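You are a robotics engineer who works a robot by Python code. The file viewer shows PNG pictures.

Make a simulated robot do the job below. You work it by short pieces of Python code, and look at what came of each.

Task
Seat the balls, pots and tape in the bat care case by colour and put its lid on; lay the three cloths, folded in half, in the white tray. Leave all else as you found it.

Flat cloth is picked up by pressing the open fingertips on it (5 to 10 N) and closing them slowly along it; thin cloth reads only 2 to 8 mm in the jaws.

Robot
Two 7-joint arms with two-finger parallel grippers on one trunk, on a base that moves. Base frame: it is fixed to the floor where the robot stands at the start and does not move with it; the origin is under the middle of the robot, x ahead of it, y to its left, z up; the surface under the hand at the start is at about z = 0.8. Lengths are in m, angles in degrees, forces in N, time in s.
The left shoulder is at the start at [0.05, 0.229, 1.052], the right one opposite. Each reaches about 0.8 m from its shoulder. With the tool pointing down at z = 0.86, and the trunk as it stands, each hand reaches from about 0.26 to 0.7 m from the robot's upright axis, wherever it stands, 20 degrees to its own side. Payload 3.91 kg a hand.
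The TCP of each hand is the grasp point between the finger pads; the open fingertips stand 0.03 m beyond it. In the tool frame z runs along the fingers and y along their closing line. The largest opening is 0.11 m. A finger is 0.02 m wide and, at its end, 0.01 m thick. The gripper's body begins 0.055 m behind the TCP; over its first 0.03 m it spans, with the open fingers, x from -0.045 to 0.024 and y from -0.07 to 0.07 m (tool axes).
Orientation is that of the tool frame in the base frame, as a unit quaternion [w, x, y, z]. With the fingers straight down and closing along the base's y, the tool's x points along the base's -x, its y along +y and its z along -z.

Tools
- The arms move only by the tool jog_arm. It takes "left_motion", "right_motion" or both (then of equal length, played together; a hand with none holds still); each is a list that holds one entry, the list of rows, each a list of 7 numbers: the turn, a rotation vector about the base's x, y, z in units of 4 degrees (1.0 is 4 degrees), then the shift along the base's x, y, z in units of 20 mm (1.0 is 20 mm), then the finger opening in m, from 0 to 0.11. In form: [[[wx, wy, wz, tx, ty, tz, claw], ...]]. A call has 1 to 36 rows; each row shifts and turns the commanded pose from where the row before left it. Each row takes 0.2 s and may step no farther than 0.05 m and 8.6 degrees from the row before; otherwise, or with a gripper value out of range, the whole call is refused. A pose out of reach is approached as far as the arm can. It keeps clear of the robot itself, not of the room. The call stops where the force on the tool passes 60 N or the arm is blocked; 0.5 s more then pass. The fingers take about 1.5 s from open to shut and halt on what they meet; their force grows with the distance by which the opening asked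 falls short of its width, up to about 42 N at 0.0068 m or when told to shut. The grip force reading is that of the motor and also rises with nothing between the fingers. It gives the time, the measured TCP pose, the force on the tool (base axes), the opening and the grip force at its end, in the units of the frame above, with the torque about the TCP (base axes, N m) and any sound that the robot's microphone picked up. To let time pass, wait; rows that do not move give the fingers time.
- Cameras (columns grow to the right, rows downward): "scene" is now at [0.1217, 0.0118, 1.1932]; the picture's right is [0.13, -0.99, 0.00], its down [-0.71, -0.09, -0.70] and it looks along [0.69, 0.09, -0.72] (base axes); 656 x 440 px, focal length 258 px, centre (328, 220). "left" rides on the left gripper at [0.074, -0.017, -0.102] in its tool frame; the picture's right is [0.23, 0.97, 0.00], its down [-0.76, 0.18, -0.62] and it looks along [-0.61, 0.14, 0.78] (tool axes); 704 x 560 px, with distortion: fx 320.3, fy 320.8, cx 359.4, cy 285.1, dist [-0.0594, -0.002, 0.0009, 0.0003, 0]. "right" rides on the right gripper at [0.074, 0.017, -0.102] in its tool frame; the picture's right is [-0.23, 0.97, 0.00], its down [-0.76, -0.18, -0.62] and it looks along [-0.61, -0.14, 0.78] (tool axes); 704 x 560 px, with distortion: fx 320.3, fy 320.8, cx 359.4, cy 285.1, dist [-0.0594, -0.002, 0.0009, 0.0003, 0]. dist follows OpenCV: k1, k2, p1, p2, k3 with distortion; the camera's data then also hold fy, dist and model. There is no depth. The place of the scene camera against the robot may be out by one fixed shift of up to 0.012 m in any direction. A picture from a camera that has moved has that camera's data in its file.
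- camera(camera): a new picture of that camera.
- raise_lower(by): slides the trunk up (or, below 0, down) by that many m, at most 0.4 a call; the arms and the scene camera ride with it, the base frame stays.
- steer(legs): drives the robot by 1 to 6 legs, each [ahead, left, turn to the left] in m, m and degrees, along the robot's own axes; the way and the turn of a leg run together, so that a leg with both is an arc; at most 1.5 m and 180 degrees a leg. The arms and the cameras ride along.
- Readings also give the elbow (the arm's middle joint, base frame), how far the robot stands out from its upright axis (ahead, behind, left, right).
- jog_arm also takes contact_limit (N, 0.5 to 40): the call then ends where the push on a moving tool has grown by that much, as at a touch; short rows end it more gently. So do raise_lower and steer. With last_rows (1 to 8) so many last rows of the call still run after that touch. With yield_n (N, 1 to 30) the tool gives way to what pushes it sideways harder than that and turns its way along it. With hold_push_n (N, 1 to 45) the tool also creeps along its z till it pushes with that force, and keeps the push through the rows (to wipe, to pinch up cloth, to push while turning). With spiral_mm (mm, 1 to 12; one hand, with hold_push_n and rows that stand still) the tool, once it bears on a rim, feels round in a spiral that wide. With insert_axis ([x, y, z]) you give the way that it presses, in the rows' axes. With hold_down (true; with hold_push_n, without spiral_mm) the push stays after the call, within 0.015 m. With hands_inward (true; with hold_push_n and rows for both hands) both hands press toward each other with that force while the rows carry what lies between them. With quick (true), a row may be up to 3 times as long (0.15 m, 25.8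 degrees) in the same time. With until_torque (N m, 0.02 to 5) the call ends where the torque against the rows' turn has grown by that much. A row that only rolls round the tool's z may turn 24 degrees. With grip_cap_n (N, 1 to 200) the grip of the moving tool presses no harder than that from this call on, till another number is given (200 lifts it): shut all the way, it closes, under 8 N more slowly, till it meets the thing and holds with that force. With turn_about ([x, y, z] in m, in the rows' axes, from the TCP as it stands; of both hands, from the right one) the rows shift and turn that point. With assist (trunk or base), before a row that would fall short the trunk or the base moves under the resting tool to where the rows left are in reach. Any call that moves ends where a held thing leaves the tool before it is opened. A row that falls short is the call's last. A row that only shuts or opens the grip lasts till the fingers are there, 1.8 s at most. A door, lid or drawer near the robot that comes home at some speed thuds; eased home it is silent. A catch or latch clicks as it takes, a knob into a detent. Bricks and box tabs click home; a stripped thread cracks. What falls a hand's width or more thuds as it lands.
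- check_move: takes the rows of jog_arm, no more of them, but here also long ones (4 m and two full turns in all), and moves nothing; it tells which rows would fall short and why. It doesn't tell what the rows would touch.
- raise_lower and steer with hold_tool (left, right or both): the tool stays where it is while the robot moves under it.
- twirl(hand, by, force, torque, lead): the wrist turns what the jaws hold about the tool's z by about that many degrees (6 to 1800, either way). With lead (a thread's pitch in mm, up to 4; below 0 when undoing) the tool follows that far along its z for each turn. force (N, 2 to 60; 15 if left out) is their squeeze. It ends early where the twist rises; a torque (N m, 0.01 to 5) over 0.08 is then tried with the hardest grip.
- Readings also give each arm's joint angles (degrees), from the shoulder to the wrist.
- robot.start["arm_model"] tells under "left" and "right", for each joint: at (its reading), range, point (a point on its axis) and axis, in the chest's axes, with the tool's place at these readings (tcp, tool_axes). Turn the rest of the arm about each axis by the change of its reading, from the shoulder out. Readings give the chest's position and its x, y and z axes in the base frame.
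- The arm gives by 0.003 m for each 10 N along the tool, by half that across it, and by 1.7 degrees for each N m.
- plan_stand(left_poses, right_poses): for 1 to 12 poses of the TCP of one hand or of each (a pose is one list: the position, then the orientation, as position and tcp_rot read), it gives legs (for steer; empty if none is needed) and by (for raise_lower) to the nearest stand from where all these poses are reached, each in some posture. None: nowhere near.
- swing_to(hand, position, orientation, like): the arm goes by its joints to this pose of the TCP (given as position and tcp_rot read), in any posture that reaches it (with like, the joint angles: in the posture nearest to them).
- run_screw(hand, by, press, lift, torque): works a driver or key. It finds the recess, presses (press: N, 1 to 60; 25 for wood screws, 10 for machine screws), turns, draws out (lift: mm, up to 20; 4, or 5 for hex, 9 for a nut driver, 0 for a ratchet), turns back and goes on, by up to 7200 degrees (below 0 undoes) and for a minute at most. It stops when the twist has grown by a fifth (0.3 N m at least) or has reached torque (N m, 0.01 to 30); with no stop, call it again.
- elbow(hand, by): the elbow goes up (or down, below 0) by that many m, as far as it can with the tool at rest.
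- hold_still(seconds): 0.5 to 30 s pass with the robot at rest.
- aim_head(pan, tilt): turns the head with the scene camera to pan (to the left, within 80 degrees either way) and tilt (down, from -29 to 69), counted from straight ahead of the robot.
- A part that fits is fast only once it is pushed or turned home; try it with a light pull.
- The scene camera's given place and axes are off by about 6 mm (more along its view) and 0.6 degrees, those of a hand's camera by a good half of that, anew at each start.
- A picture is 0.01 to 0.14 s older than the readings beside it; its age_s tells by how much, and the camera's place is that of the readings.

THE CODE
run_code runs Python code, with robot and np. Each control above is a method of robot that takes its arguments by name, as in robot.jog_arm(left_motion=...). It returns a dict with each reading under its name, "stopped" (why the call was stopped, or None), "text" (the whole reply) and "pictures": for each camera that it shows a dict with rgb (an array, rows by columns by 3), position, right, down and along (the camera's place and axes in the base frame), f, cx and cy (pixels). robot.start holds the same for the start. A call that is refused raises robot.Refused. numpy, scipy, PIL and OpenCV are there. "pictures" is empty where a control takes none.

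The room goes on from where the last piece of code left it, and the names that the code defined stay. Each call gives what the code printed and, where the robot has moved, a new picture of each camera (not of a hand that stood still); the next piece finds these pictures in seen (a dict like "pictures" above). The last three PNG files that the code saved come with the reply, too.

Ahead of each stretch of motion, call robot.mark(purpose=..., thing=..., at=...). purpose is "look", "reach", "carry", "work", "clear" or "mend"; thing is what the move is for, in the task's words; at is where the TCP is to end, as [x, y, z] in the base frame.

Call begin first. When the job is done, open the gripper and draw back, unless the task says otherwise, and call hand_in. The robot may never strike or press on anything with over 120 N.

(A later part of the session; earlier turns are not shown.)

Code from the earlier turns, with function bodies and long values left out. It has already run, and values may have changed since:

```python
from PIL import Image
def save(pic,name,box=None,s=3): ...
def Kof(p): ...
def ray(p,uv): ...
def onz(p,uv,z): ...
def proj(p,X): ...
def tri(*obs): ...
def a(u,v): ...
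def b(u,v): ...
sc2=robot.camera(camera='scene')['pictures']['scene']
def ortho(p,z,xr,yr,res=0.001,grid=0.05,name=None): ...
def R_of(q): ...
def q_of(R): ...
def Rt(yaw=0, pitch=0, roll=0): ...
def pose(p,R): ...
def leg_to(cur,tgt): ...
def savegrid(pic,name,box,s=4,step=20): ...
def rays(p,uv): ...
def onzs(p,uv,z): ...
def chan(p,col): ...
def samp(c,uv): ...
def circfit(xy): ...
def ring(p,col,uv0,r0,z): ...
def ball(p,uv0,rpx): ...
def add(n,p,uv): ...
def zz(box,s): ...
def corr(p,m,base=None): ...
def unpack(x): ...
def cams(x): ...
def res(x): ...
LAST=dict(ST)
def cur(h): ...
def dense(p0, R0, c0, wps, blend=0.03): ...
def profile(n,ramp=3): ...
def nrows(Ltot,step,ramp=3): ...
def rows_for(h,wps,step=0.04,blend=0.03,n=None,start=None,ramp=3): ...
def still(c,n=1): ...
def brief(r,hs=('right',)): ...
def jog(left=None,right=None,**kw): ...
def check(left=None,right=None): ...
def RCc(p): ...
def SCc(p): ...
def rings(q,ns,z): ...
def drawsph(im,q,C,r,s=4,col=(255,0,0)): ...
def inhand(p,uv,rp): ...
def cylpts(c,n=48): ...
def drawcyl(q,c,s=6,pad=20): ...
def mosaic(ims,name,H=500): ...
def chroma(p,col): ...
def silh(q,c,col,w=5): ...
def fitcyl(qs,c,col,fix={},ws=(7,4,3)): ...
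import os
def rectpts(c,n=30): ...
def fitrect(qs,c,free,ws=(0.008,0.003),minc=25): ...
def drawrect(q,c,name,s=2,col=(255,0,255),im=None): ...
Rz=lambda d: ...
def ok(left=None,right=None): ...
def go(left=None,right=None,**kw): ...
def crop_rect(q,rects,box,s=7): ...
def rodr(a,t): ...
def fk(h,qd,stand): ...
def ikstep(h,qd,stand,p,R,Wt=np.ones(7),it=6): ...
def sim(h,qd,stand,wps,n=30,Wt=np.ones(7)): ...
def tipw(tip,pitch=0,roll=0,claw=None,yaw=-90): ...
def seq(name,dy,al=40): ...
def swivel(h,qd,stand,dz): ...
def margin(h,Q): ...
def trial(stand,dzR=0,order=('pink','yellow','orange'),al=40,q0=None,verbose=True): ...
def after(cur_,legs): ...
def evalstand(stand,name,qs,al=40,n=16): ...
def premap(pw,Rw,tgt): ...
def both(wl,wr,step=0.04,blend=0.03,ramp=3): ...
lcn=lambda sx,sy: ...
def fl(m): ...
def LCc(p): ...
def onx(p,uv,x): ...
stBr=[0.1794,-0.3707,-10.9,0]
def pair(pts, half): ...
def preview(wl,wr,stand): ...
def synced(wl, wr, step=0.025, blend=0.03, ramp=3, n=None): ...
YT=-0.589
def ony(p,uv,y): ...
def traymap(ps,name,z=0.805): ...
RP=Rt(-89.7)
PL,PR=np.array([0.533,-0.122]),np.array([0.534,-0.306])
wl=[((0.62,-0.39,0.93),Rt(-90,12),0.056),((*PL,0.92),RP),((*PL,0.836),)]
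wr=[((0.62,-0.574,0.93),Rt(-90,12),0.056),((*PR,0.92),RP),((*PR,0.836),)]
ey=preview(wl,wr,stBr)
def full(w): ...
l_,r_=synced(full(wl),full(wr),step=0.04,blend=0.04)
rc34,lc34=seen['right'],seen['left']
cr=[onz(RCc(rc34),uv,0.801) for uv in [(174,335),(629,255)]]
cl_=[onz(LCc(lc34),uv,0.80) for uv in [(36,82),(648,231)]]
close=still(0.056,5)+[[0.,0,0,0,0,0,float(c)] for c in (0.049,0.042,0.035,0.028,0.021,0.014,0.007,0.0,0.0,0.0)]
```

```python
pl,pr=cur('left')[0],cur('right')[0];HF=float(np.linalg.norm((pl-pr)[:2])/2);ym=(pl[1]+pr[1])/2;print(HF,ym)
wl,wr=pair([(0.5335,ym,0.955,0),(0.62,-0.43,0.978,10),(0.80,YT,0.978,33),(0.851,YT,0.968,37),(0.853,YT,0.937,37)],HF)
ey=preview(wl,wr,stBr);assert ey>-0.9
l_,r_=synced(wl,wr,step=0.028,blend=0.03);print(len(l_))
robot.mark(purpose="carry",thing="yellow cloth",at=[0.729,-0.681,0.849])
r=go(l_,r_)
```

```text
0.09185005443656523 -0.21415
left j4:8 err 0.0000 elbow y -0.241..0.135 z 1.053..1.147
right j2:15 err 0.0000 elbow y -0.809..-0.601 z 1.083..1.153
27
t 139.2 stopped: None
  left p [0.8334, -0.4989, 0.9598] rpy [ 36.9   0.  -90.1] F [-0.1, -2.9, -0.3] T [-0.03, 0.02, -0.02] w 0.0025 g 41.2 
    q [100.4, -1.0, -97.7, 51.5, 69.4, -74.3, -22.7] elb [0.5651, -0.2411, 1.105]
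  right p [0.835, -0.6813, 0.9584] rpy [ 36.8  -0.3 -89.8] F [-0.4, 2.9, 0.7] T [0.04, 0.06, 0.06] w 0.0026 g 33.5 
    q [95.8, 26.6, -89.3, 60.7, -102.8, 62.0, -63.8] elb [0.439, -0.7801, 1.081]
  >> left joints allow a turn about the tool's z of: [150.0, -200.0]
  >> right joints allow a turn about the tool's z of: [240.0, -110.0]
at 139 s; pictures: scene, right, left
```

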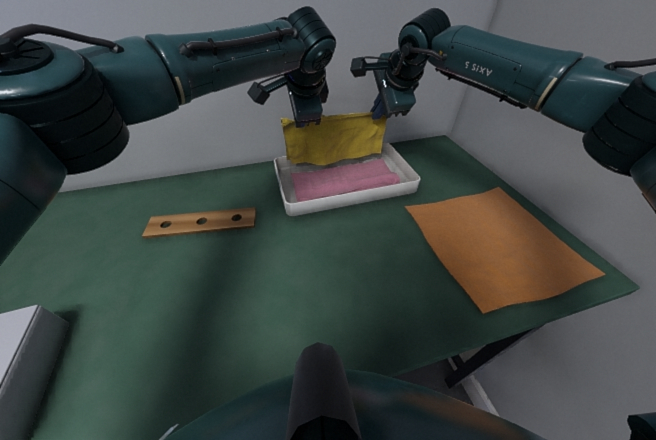

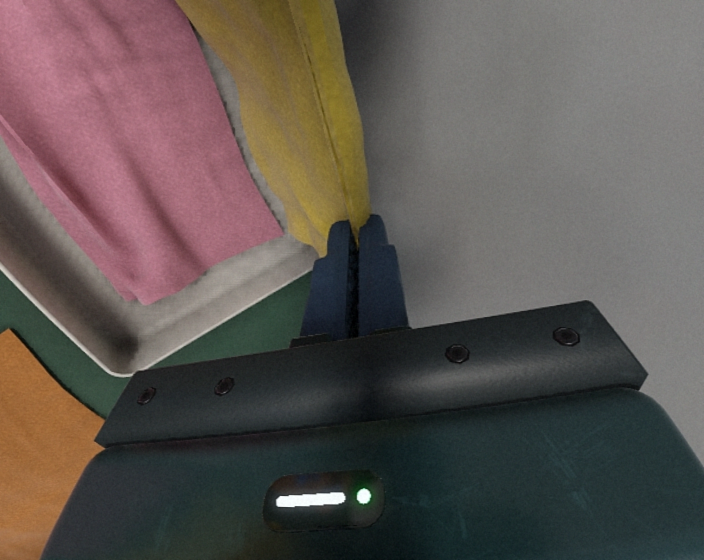

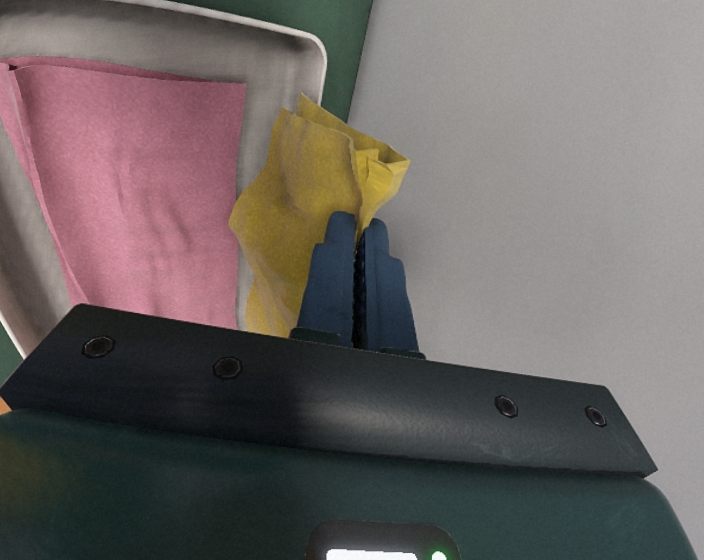

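```python
HF=0.0906
wl,wr=pair([(0.848,YT,0.918,37),(0.822,YT,0.90,37),(0.783,YT,0.862,37),(0.747,YT,0.826,37)],HF)
l_,r_=synced(wl,wr,step=0.013,blend=0.012);print(len(l_))
robot.mark(purpose="carry",thing="yellow cloth",at=[0.729,-0.68,0.85])
r=go(l_,r_)
```

```text
14
t 142.8 stopped: None
  left p [0.7301, -0.4966, 0.8484] rpy [ 36.8  -0.2 -90.2] F [-0.1, -3.2, -0.4] T [-0.04, 0.02, -0.03] w 0.0025 g 41.9 
    q [94.2, 5.6, -105.0, 82.1, 58.3, -76.4, 5.3] elb [0.577, -0.2061, 1.0701]
  right p [0.729, -0.6792, 0.8497] rpy [ 36.8  -0.3 -90.3] F [-0.4, 3.3, 0.6] T [0.04, 0.05, 0.06] w 0.0026 g 33.3 
    q [88.2, 44.8, -96.5, 95.2, -119.8, 56.0, -39.8] elb [0.3738, -0.8519, 1.043]
  >> left joints allow a turn about the tool's z of: [180.0, -220.0]
  >> right joints allow a turn about the tool's z of: [250.0, -140.0]
at 143 s; pictures: scene, right, left
```

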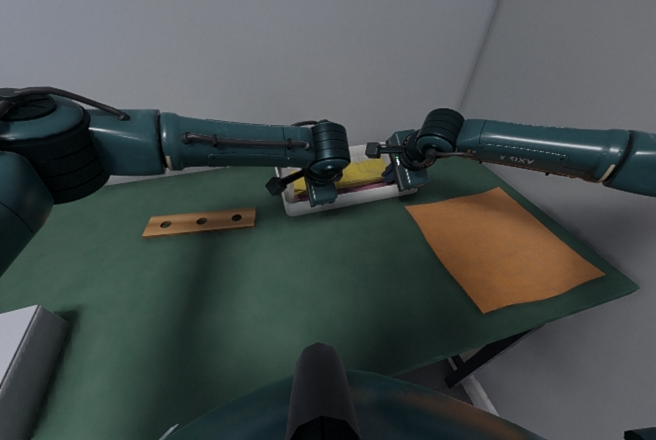

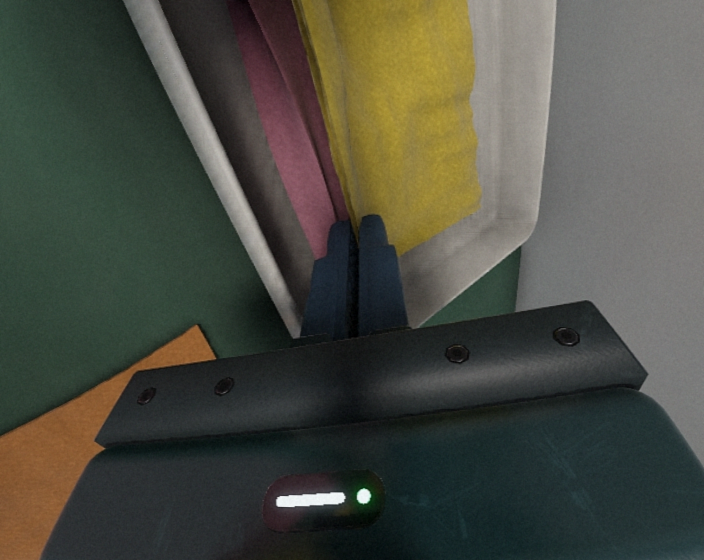

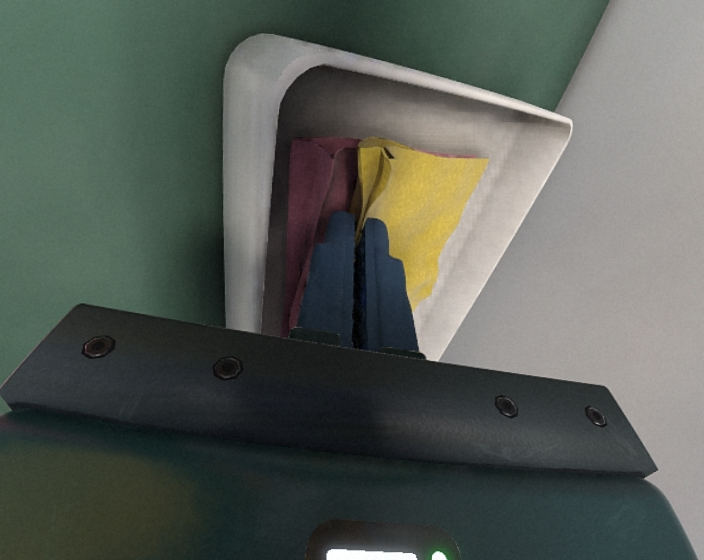

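```python
robot.mark(purpose="clear",thing="yellow cloth",at=[0.683,-0.68,0.93])
r=jog(still(0.015,2),still(0.015,2))
HF=0.0915
wl,wr=pair([(0.724,YT,0.859,37,0.015),(0.695,YT,0.905,25,0.03)],HF)
l_,r_=synced(wl,wr,step=0.018,blend=0.015)
r=go(l_,r_)
```

```text
t 143.7 stopped: None
  left p [0.73, -0.4964, 0.8489] rpy [ 36.9   0.1 -90.2] F [-0.2, -0.2, -0.3] T [0.04, -0.03, 0.03] w 0.0145 g 0.0 
    q [95.2, 5.3, -106.0, 82.0, 59.3, -76.0, 5.6] elb [0.576, -0.2069, 1.0739]
  right p [0.7289, -0.6804, 0.8505] rpy [ 36.9   0.3 -90.3] F [-0.5, 0.3, 0.6] T [-0.03, 0.0, 0.01] w 0.0146 g 0.1 
    q [88.1, 45.2, -96.3, 95.3, -119.5, 55.6, -40.0] elb [0.372, -0.8531, 1.0419]
  >> left joints allow a turn about the tool's z of: [180.0, -220.0]
  >> right joints allow a turn about the tool's z of: [250.0, -140.0]
t 145.9 stopped: None
  left p [0.6822, -0.4976, 0.932] rpy [ 25.   -0.1 -89.8] F [-0.2, -0.1, -0.3] T [0.03, -0.03, 0.02] w 0.029 g 0.0 
    q [101.4, 6.9, -94.6, 84.7, 76.5, -87.3, -0.6] elb [0.5729, -0.1982, 1.1109]
  right p [0.6821, -0.6796, 0.9318] rpy [ 25.   -0.1 -90.1] F [-0.4, 0.5, 0.4] T [-0.05, -0.02, 0.0] w 0.0286 g 0.1 
    q [98.3, 47.0, -91.6, 98.6, -100.5, 74.8, -47.5] elb [0.3619, -0.859, 1.083]
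  >> left joints allow a turn about the tool's z of: [170.0, -190.0]
  >> right joints allow a turn about the tool's z of: [220.0, -120.0]
at 146 s; pictures: scene, right, left
```

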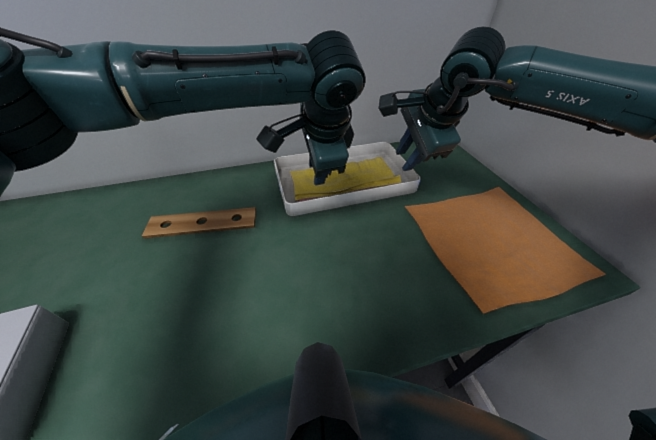

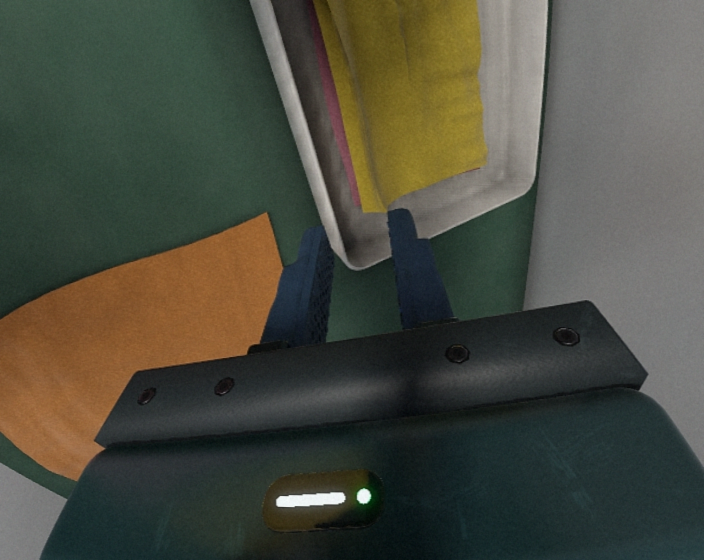

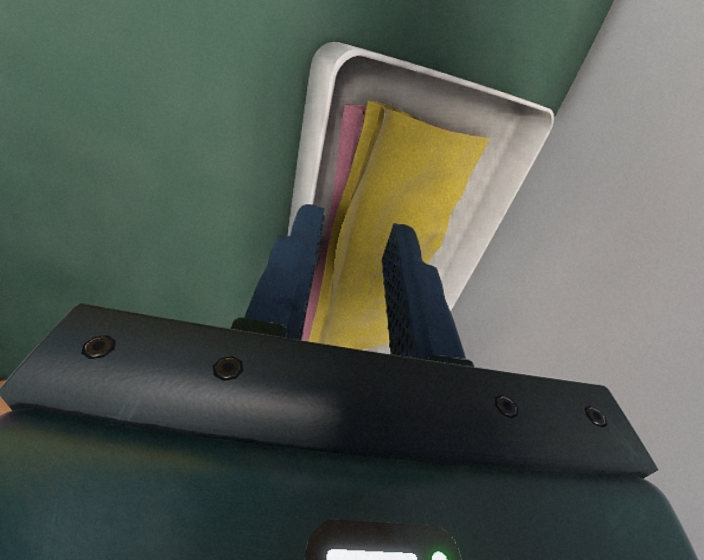

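```python
sc35,rc35,lc35=seen['scene'],seen['right'],seen['left']
traymap([LCc(lc35),RCc(rc35)],'a.png',0.808)
savegrid(lc35,'b.png',(290,80,510,360),4)
savegrid(rc35,'c.png',(290,0,510,230),4)
```

```text
at 146 s; pictures: a.png, b.png, c.png
```

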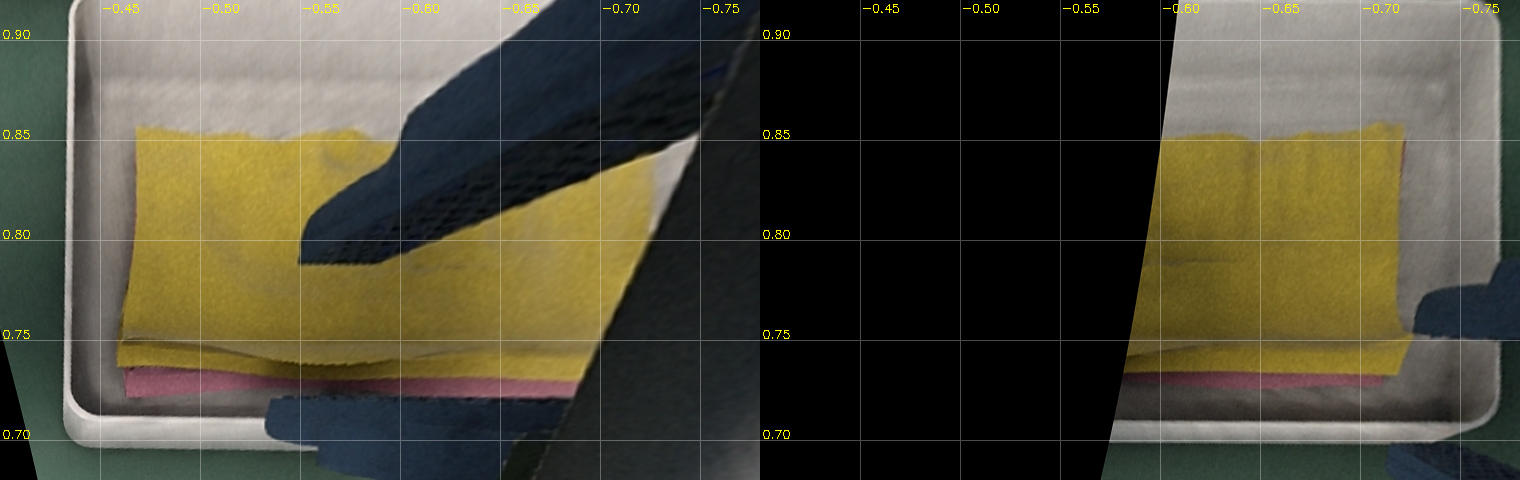

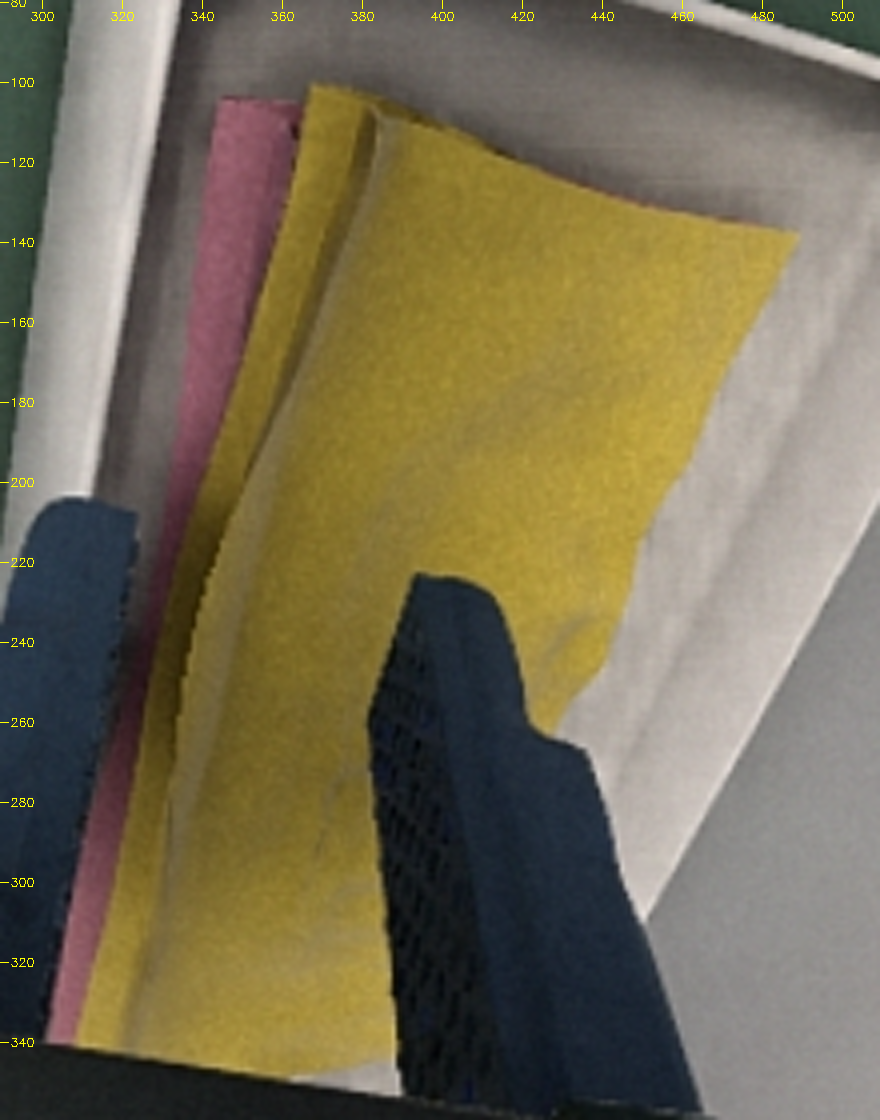

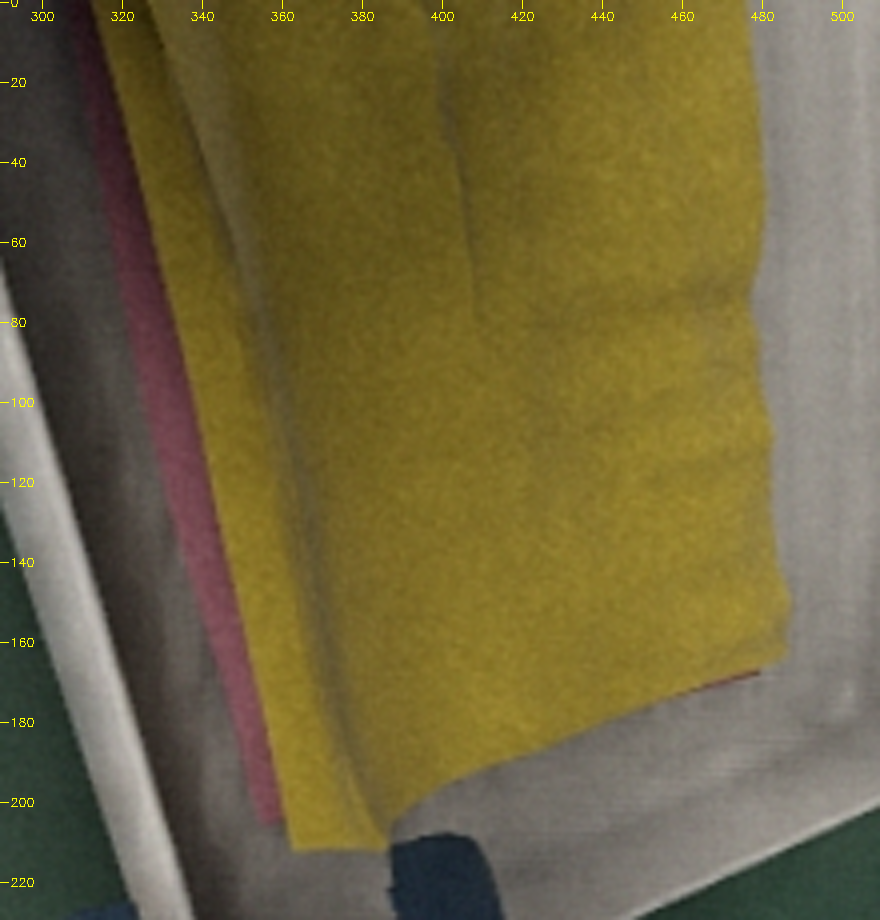

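```python
savegrid(sc35,'a.png',(400,0,656,320),3)
savegrid(sc2,'b.png',(380,30,540,200),5)
qs1={'left':LAST['left_joint angles'],'right':LAST['right_joint angles']}
print('orange corners',[onz(SCc(sc35),uv,0.799)[:2] for uv in [(405,206.5),(499.5,187),(605.5,274),(484,313)]],onz(RCc(rc35),(268,212),0.80))
def seqO(dy,roll=0):
    xc,yc=0.528,-0.81
    return [[tipw((xc,yc+dy,0.88),roll=roll),tipw((xc,yc+dy,0.80),roll=roll)],
     [tipw((xc,yc+dy,0.955),roll=roll),tipw((0.62,-0.71+dy,0.98),12),tipw((0.80,YT+dy,0.98),37),tipw((0.851,YT+dy,0.97),40),tipw((0.853,YT+dy,0.93),40),tipw((0.747,YT+dy,0.83),37),tipw((0.695,YT+dy,0.905),25)]]
res_=[]
for x0 in (0.18,0.195,0.21):
  for y0 in (-0.345,-0.355,-0.365,-0.375,-0.385):
    for hd in (-26,-28,-30,-32,-34,-36):
        st=[x0,y0,hd,0];worst=999;wj='';err=0;ey=0;j4=999
        for h,dy in (('left',0.09),('right',-0.09)):
            q=qs1[h]
            for wp in seqO(dy):
                Q,Er=sim(h,q,st,wp,20);q=Q[-1];m=margin(h,Q);j4=min(j4,Q[:,3].min())
                if float(m.split(':')[1])<worst: worst=float(m.split(':')[1]);wj=h[0]+m
                err=max(err,Er.max())
                if h=='right': ey=min(ey,min(fk(h,x,st)[2][3][1] for x in Q))
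        if err<0.002 and worst>=4 and j4>15: res_.append((round(ey,3),x0,y0,hd,wj,round(j4)))
for x in sorted(res_,reverse=True)[:14]: print(x)
```

```text
orange corners [array([ 0.6615, -0.6895]), array([ 0.6601, -0.948 ]), array([ 0.3997, -0.9466]), array([ 0.4005, -0.6884])] [ 0.6644 -0.6921  0.8   ]
(np.float64(-0.866), 0.21, -0.345, -34, 'lj2:9', 27)
(np.float64(-0.867), 0.21, -0.345, -32, 'lj2:6', 34)
(np.float64(-0.876), 0.21, -0.355, -34, 'lj6:12', 29)
(np.float64(-0.877), 0.21, -0.355, -32, 'lj2:9', 36)
(np.float64(-0.877), 0.195, -0.355, -30, 'lj2:6', 30)
(np.float64(-0.878), 0.21, -0.355, -30, 'lj2:5', 41)
(np.float64(-0.886), 0.21, -0.365, -34, 'lj6:11', 30)
(np.float64(-0.887), 0.21, -0.365, -32, 'lj2:11', 37)
(np.float64(-0.887), 0.195, -0.365, -30, 'lj2:8', 31)
(np.float64(-0.888), 0.21, -0.365, -30, 'lj2:8', 42)
(np.float64(-0.888), 0.195, -0.365, -28, 'lj2:5', 38)
(np.float64(-0.892), 0.21, -0.365, -28, 'lj2:5', 47)
(np.float64(-0.896), 0.21, -0.375, -34, 'lj6:11', 32)
(np.float64(-0.896), 0.18, -0.375, -28, 'lj2:8', 26)
at 146 s; pictures: a.png, b.png
```

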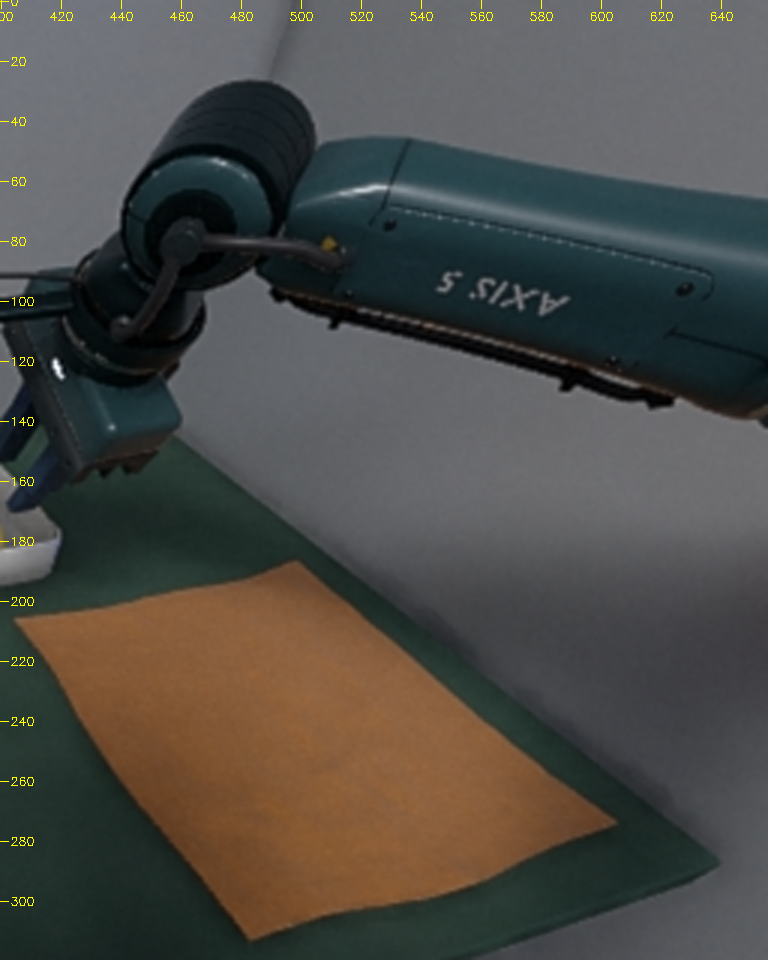

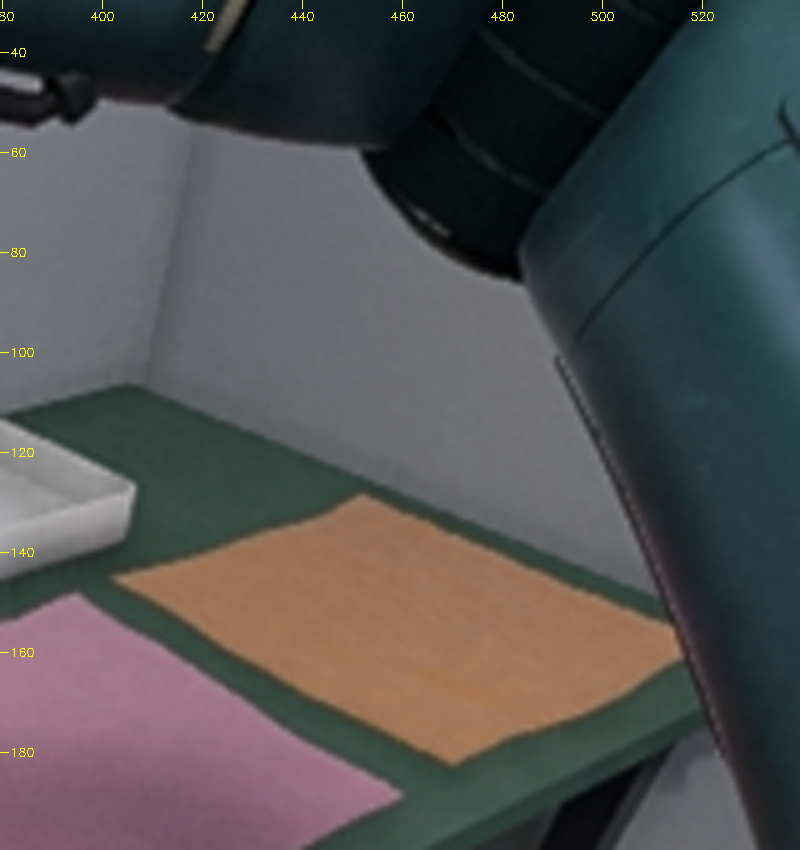

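```python
seenst=set()
for X_ in (0.86,0.89,0.92,0.95):
  for yc in (-0.1,-0.2,-0.3,-0.4,-0.5,-0.6):
    r=robot.plan_stand(left_poses=[pose([X_,yc,0.86],Rt(-90))])
    if r.get('legs'): seenst.add(tuple(after(LAST['robot x, y, heading'],r['legs'])))
for s_ in sorted(seenst,key=lambda t:(t[2],t[0])): print(np.array(s_))
```

```text
[  0.148  -0.137 -71.1  ]
[  0.15  -0.52 -71.1 ]
[  0.163  -0.064 -71.1  ]
[  0.164  -0.446 -41.1  ]
[  0.179  -0.373 -26.1  ]
at 146 s; pictures: scene
```

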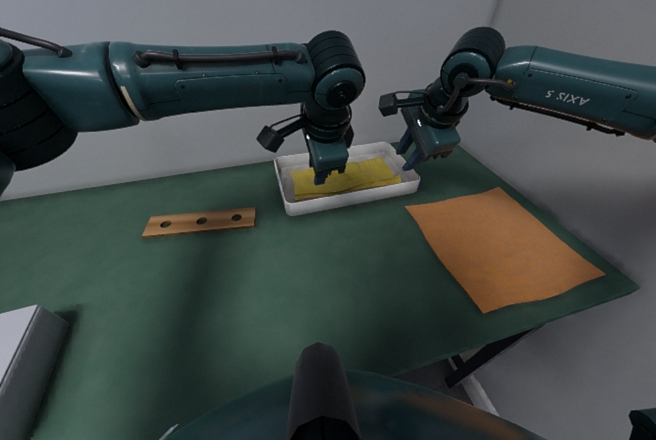

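```python
stC=[0.181,-0.369,-28.3]
lg=leg_to(LAST['robot x, y, heading'],stC);print(lg)
robot.mark(purpose="reach",thing="orange cloth",at=[0.529,-0.904,0.831])
r=robot.steer(legs=[lg]);LAST.update(r);brief(r,('left','right'));print(r['robot x, y, heading'],r['stands out'],r['chest position'],r['chest axes'])
```

```text
[0.0009215863815816722, 0.0042747935348629714, -17.200000000000003]
t 147.4 stopped: None
  left p [0.6261, -0.6358, 0.9317] rpy [  25.1   -0.1 -106.7] F [-0.3, 0.0, -0.4] T [0.0, -0.06, 0.01] w 0.029 g 0.0 
    q [101.4, 6.9, -94.6, 84.7, 76.5, -87.3, -0.5] elb [0.608, -0.3182, 1.1111]
  right p [0.5731, -0.8098, 0.9317] rpy [  25.    -0.1 -107. ] F [-0.3, 0.5, 0.3] T [-0.05, -0.01, 0.0] w 0.0286 g 0.0 
    q [98.2, 47.0, -91.6, 98.7, -100.6, 74.8, -47.5] elb [0.2149, -0.8881, 1.083]
[0.1807, -0.3673, -27.9] [0.59, 0.3, 0.31, 0.5] [0.1799, -0.3693, 1.0517] [[0.8835, -0.4685, 0.0001], [0.4685, 0.8835, -0.0001], [0.0, 0.0001, 1.0]]
at 147 s; pictures: scene, right, left
```

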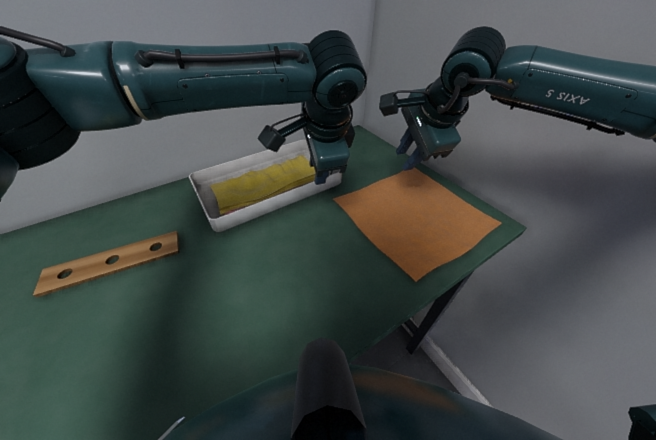

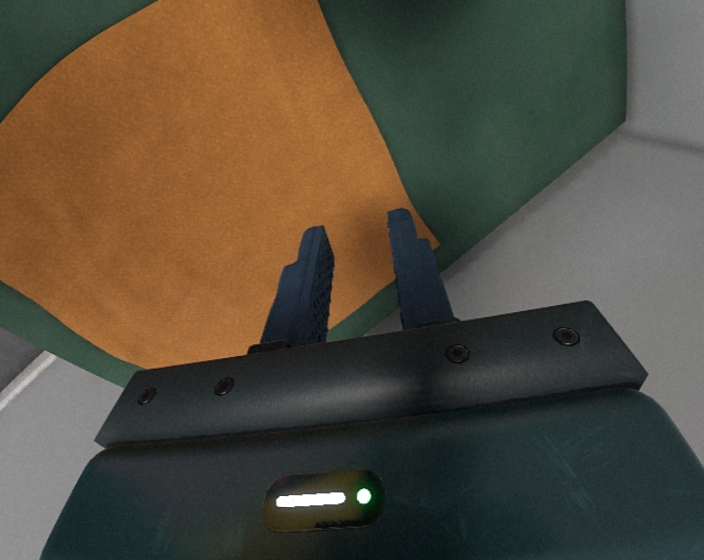

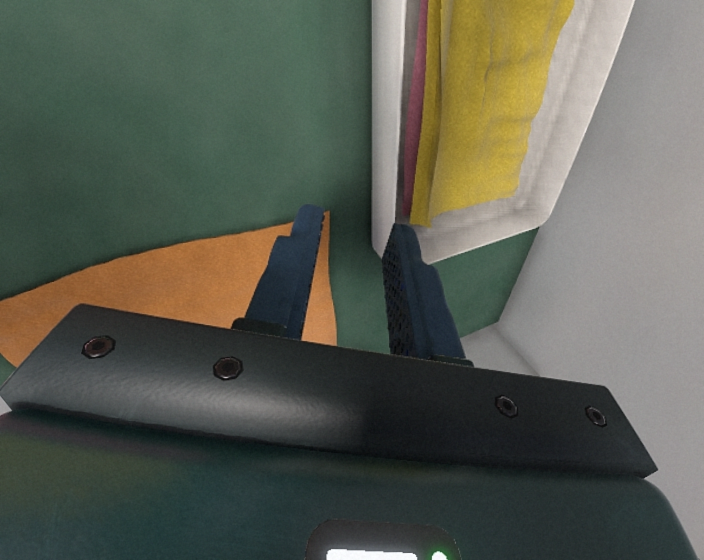

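```python
sc36,rc36,lc36=seen['scene'],seen['right'],seen['left']
ims=[]
for q in (RCc(rc36),SCc(sc36)):
    ortho(q,0.80,(0.35,0.72),(-1.02,-0.65),0.0005,grid=0.05,name='t.png');ims.append(np.array(Image.open('t.png')))
os.remove('t.png');Image.fromarray(np.concatenate(ims,1)).save('a.png')
# room corner line by its bearing from two cameras
A_=[];b_=[]
for q,uv in ((RCc(rc36),(690,149)),(SCc(sc2),(414,80)),(SCc(sc36),(372,60)),(SCc(sc35),(494,10))):
    o,v=ray(q,uv);n_=np.array([-v[1],v[0]]);n_/=np.linalg.norm(n_);A_.append(n_);b_.append(n_@o[:2])
print('room corner',np.linalg.lstsq(np.array(A_),np.array(b_),rcond=None)[:2])
print('skirting',onz(SCc(sc36),(440,370),0),onz(SCc(sc36),(470,405),0))
stCr=[0.1819,-0.3673,-27.93,0]
RP=Rt(-90)
PL,PR=np.array([0.530,-0.722]),np.array([0.529,-0.903])
wl=full([((*PL,0.905),RP,0.056),((*PL,0.836),)]);wr=full([((*PR,0.905),RP,0.056),((*PR,0.836),)])
preview(wl,wr,stCr)
wl2,wr2=pair([(0.53,-0.8125,0.955,0),(0.62,-0.71,0.98,12),(0.80,YT,0.98,37),(0.851,YT,0.97,40),(0.853,YT,0.93,40),(0.747,YT,0.83,37)],0.0905)
preview(wl+wl2,wr+wr2,stCr)
l_,r_=synced(wl,wr,step=0.03,blend=0.03);print(ok(l_,r_))
```

```text
room corner (array([ 0.9537, -1.0208]), array([0.]))
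skirting [ 0.2857 -0.9844  0.    ] [ 0.1434 -0.9841  0.    ]
left j2:6 err 0.0000 elbow y -0.422..-0.323 z 1.039..1.110
right j6:23 err 0.0000 elbow y -0.889..-0.883 z 1.053..1.083
left j2:5 err 0.0000 elbow y -0.425..-0.201 z 1.046..1.140
right j6:14 err 0.0003 elbow y -0.889..-0.688 z 1.047..1.124
True
at 147 s; pictures: scene, a.png
```

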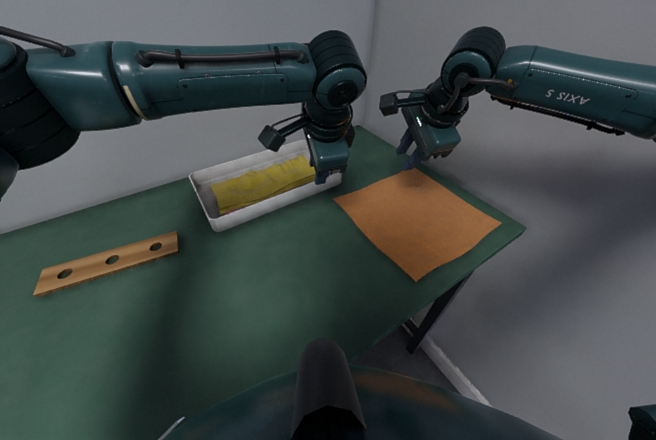

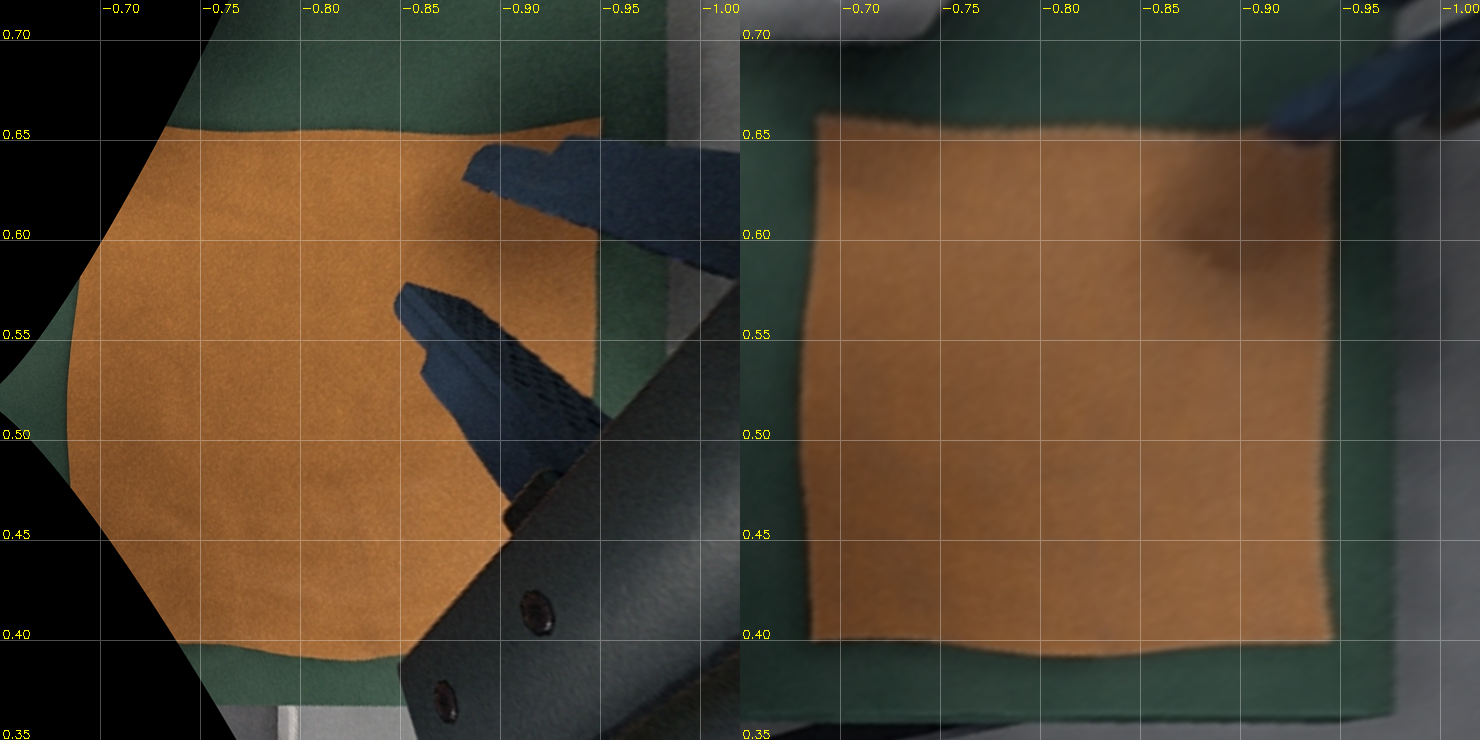

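```python
PL,PR=np.array([0.529,-0.723]),np.array([0.527,-0.905])
wl=full([((*PL,0.905),RP,0.056),((*PL,0.836),)]);wr=full([((*PR,0.905),RP,0.056),((*PR,0.836),)])
l_,r_=synced(wl,wr,step=0.028,blend=0.03)
robot.mark(purpose="reach",thing="orange cloth",at=[0.527,-0.905,0.831])
r=go(l_,r_)
```

```text
t 150.0 stopped: None
  left p [0.5285, -0.723, 0.8357] rpy [  0.1   0.1 -90.2] F [0.2, 0.3, 0.0] T [-0.04, 0.01, 0.01] w 0.055 g 0.0 
    q [86.8, -16.8, -90.9, 50.6, 87.5, -88.2, 5.3] elb [0.537, -0.423, 1.037]
  right p [0.5264, -0.9051, 0.8362] rpy [ -0.2  -0.2 -90.3] F [0.2, 0.3, 0.0] T [-0.04, 0.02, 0.0] w 0.0546 g 0.0 
    q [89.9, 44.8, -95.0, 73.0, -88.8, 85.3, -89.5] elb [0.228, -0.885, 1.0508]
  >> left joints allow a turn about the tool's z of: [170.0, -160.0]
  >> right joints allow a turn about the tool's z of: [260.0, -80.0]
at 150 s; pictures: scene, right, left
```

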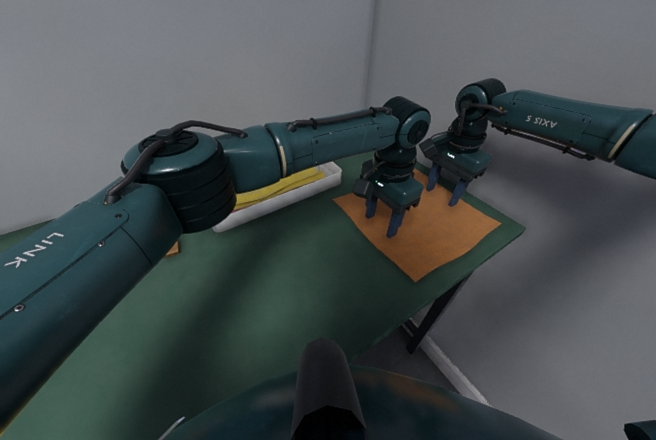

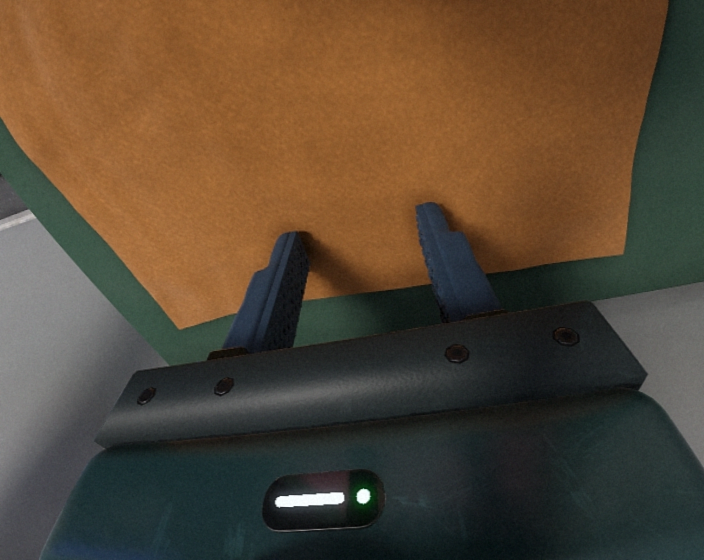

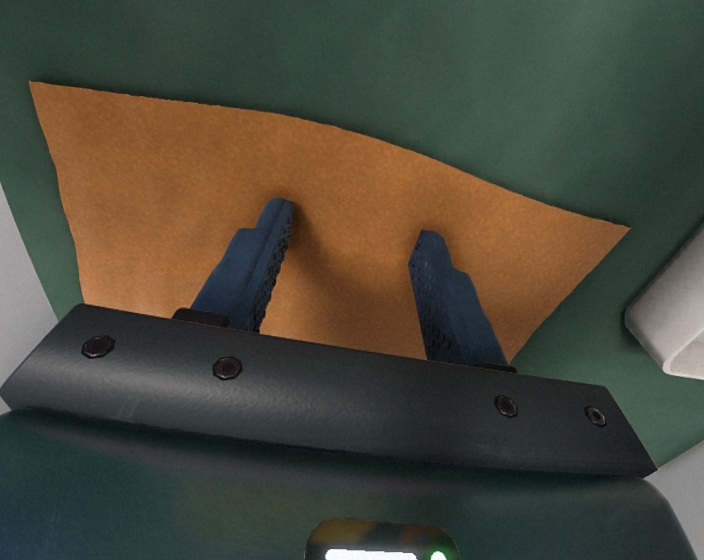

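```python
rc37,lc37=seen['right'],seen['left']
cr=[onz(RCc(rc37),uv,0.801) for uv in [(178,330),(624,254)]];cl_=[onz(LCc(lc37),uv,0.80) for uv in [(28,81),(631,227)]]
dr=(cr[0]+cr[1])[0]/2-0.001-cur('right')[0][0];dl=(cl_[0]+cl_[1])[0]/2-0.001-cur('left')[0][0]
print(cr,cl_,dl,dr)
assert abs(dr)<0.006 and abs(dl)<0.006
robot.mark(purpose="work",thing="orange cloth",at=[0.527,-0.905,0.831])
def pinch(dx): return [[0.,0,0,float(dx/0.02),0,0,0.056]]+still(0.056,4)+[[0.,0,0,0,0,0,float(c)] for c in (0.049,0.042,0.035,0.028,0.021,0.014,0.007,0.0,0.0,0.0)]
r=jog(pinch(dl if abs(dl)>0.0015 else 0),pinch(dr if abs(dr)>0.0015 else 0),hold_push_n=7)
```

```text
[array([ 0.397 , -0.9486,  0.801 ]), array([ 0.6602, -0.9495,  0.801 ])] [array([ 0.3932, -0.6868,  0.8   ]), array([ 0.6563, -0.6913,  0.8   ])] -0.0047680911874237175 0.0011995625237527507
t 154.3 stopped: None
  left p [0.5236, -0.7231, 0.8287] rpy [  0.1  -0.2 -90. ] F [1.0, -0.2, 6.1] T [-0.01, -0.01, 0.0] w 0.0026 g 39.2 
    q [85.8, -16.8, -90.9, 51.4, 86.6, -87.5, 6.2] elb [0.537, -0.423, 1.0312]
  right p [0.5261, -0.9046, 0.8305] rpy [  0.   -0.3 -90. ] F [-1.6, 0.0, 7.7] T [-0.04, 0.11, 0.0] w 0.0026 g 37.9 
    q [89.2, 44.7, -95.0, 72.9, -89.1, 84.5, -89.8] elb [0.228, -0.8849, 1.0478]
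  >> left joints allow a turn about the tool's z of: [170.0, -160.0]
  >> right joints allow a turn about the tool's z of: [260.0, -80.0]
at 154 s; pictures: scene, right, left
```

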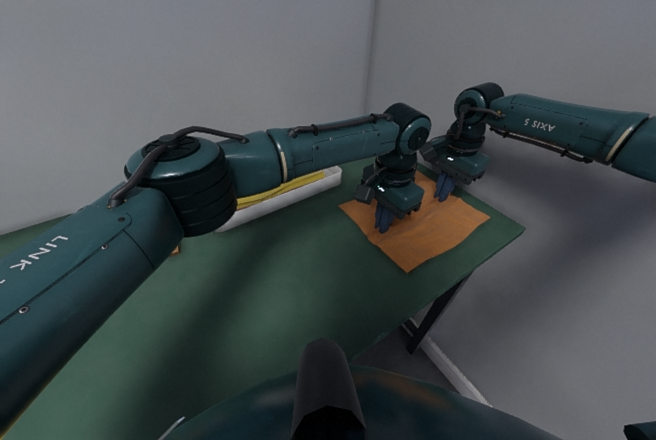

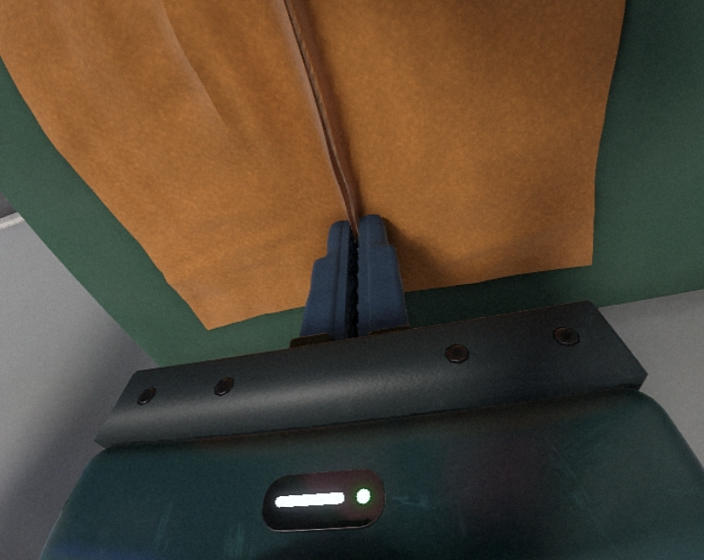

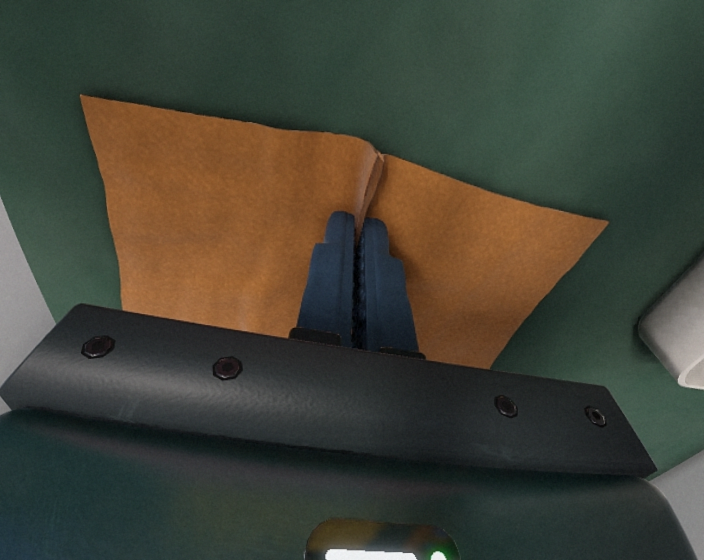

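```python
pl,pr=cur('left')[0],cur('right')[0];HF=float(np.linalg.norm((pl-pr)[:2])/2)-0.0004;ym=(pl[1]+pr[1])/2;print(HF,ym)
wl,wr=pair([(0.525,ym+0.004,0.958,0),(0.62,-0.70,0.982,13),(0.80,YT,0.982,38),(0.850,YT,0.972,43),(0.851,YT,0.94,43)],HF)
ey=preview(wl,wr,stCr);assert ey>-0.9
Q,Er=sim('right',LAST['right_joint angles'],stCr,wr,30);print(Q[:,3].min())
l_,r_=synced(wl,wr,step=0.028,blend=0.03);print(len(l_))
robot.mark(purpose="carry",thing="orange cloth",at=[0.729,-0.68,0.854])
r=go(l_,r_)
```

```text
0.09035860840713679 -0.81385
left j2:5 err 0.0000 elbow y -0.424..-0.203 z 1.040..1.135
right j6:13 err 0.0000 elbow y -0.885..-0.711 z 1.055..1.121
35.33714027717911
23
t 160.1 stopped: None
  left p [0.8306, -0.499, 0.9588] rpy [ 42.7   0.1 -90.1] F [-0.2, -0.3, -0.5] T [0.01, -0.01, 0.02] w 0.0026 g 38.8 
    q [100.6, 28.5, -97.4, 82.7, 57.0, -83.5, -5.7] elb [0.638, -0.205, 1.1011]
  right p [0.8308, -0.6797, 0.9591] rpy [ 42.9   0.4 -89.9] F [-0.2, 0.4, 0.6] T [-0.02, 0.1, 0.02] w 0.0026 g 37.3 
    q [93.5, -2.1, -85.8, 35.7, -99.2, 53.0, -77.8] elb [0.4039, -0.7119, 1.0721]
  >> left joints allow a turn about the tool's z of: [170.0, -240.0]
  >> right joints allow a turn about the tool's z of: [250.0, -90.0]
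at 160 s; pictures: scene, right, left
```

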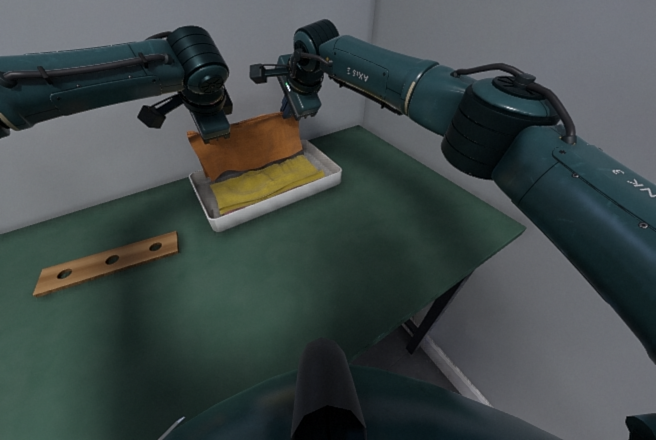

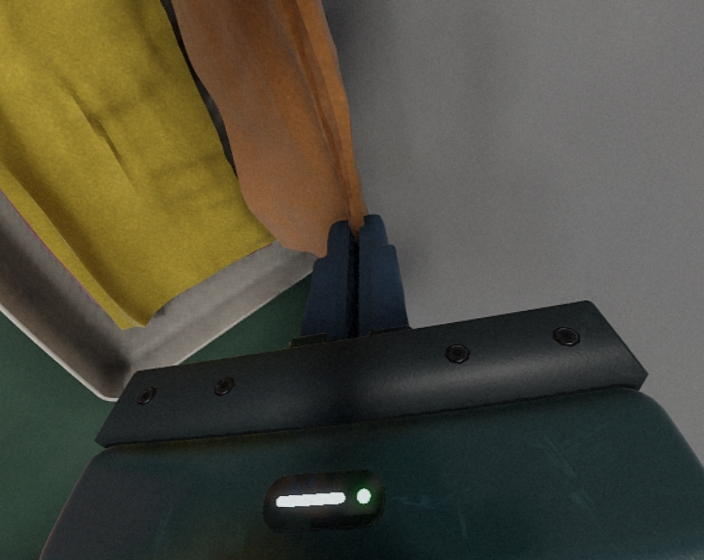

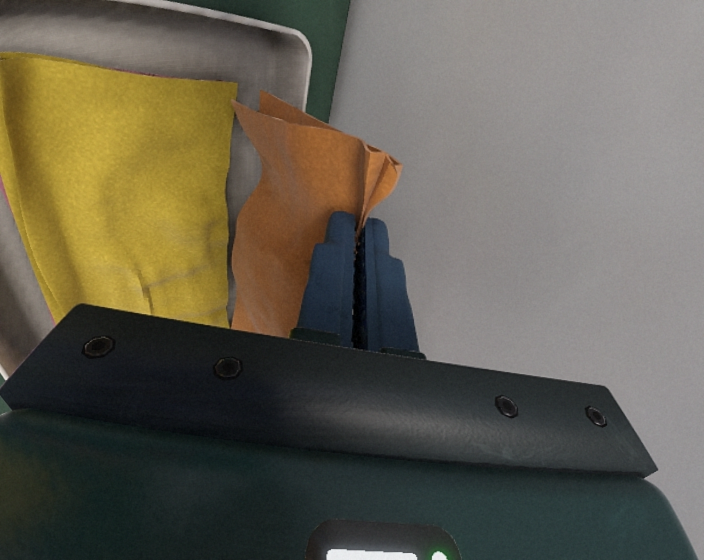

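```python
wl,wr=pair([(0.848,YT,0.921,42),(0.821,YT,0.904,41),(0.782,YT,0.866,40),(0.746,YT,0.83,39)],HF)
ey=preview(wl,wr,stCr);assert ey>-0.9
l_,r_=synced(wl,wr,step=0.013,blend=0.012);print(len(l_))
robot.mark(purpose="carry",thing="orange cloth",at=[0.727,-0.68,0.853])
r=go(l_,r_)
```

```text
left j6:27 err 0.0000 elbow y -0.205..-0.200 z 1.057..1.099
right j2:21 err 0.0000 elbow y -0.811..-0.713 z 1.036..1.070
14
t 163.7 stopped: None
  left p [0.7267, -0.4988, 0.8532] rpy [ 39.2  -0.1 -89.8] F [0.1, -0.5, -0.4] T [0.03, 0.01, 0.03] w 0.0026 g 39.1 
    q [91.6, 28.8, -101.4, 101.7, 50.8, -88.4, 15.2] elb [0.6419, -0.206, 1.056]
  right p [0.7272, -0.6791, 0.8532] rpy [ 38.9  -0.1 -90. ] F [-0.3, 0.4, 0.3] T [-0.01, 0.04, 0.03] w 0.0026 g 37.0 
    q [87.2, 19.7, -95.3, 77.5, -115.2, 51.0, -50.2] elb [0.3399, -0.811, 1.036]
  >> left joints allow a turn about the tool's z of: [200.0, -230.0]
  >> right joints allow a turn about the tool's z of: [260.0, -130.0]
at 164 s; pictures: scene, right, left
```

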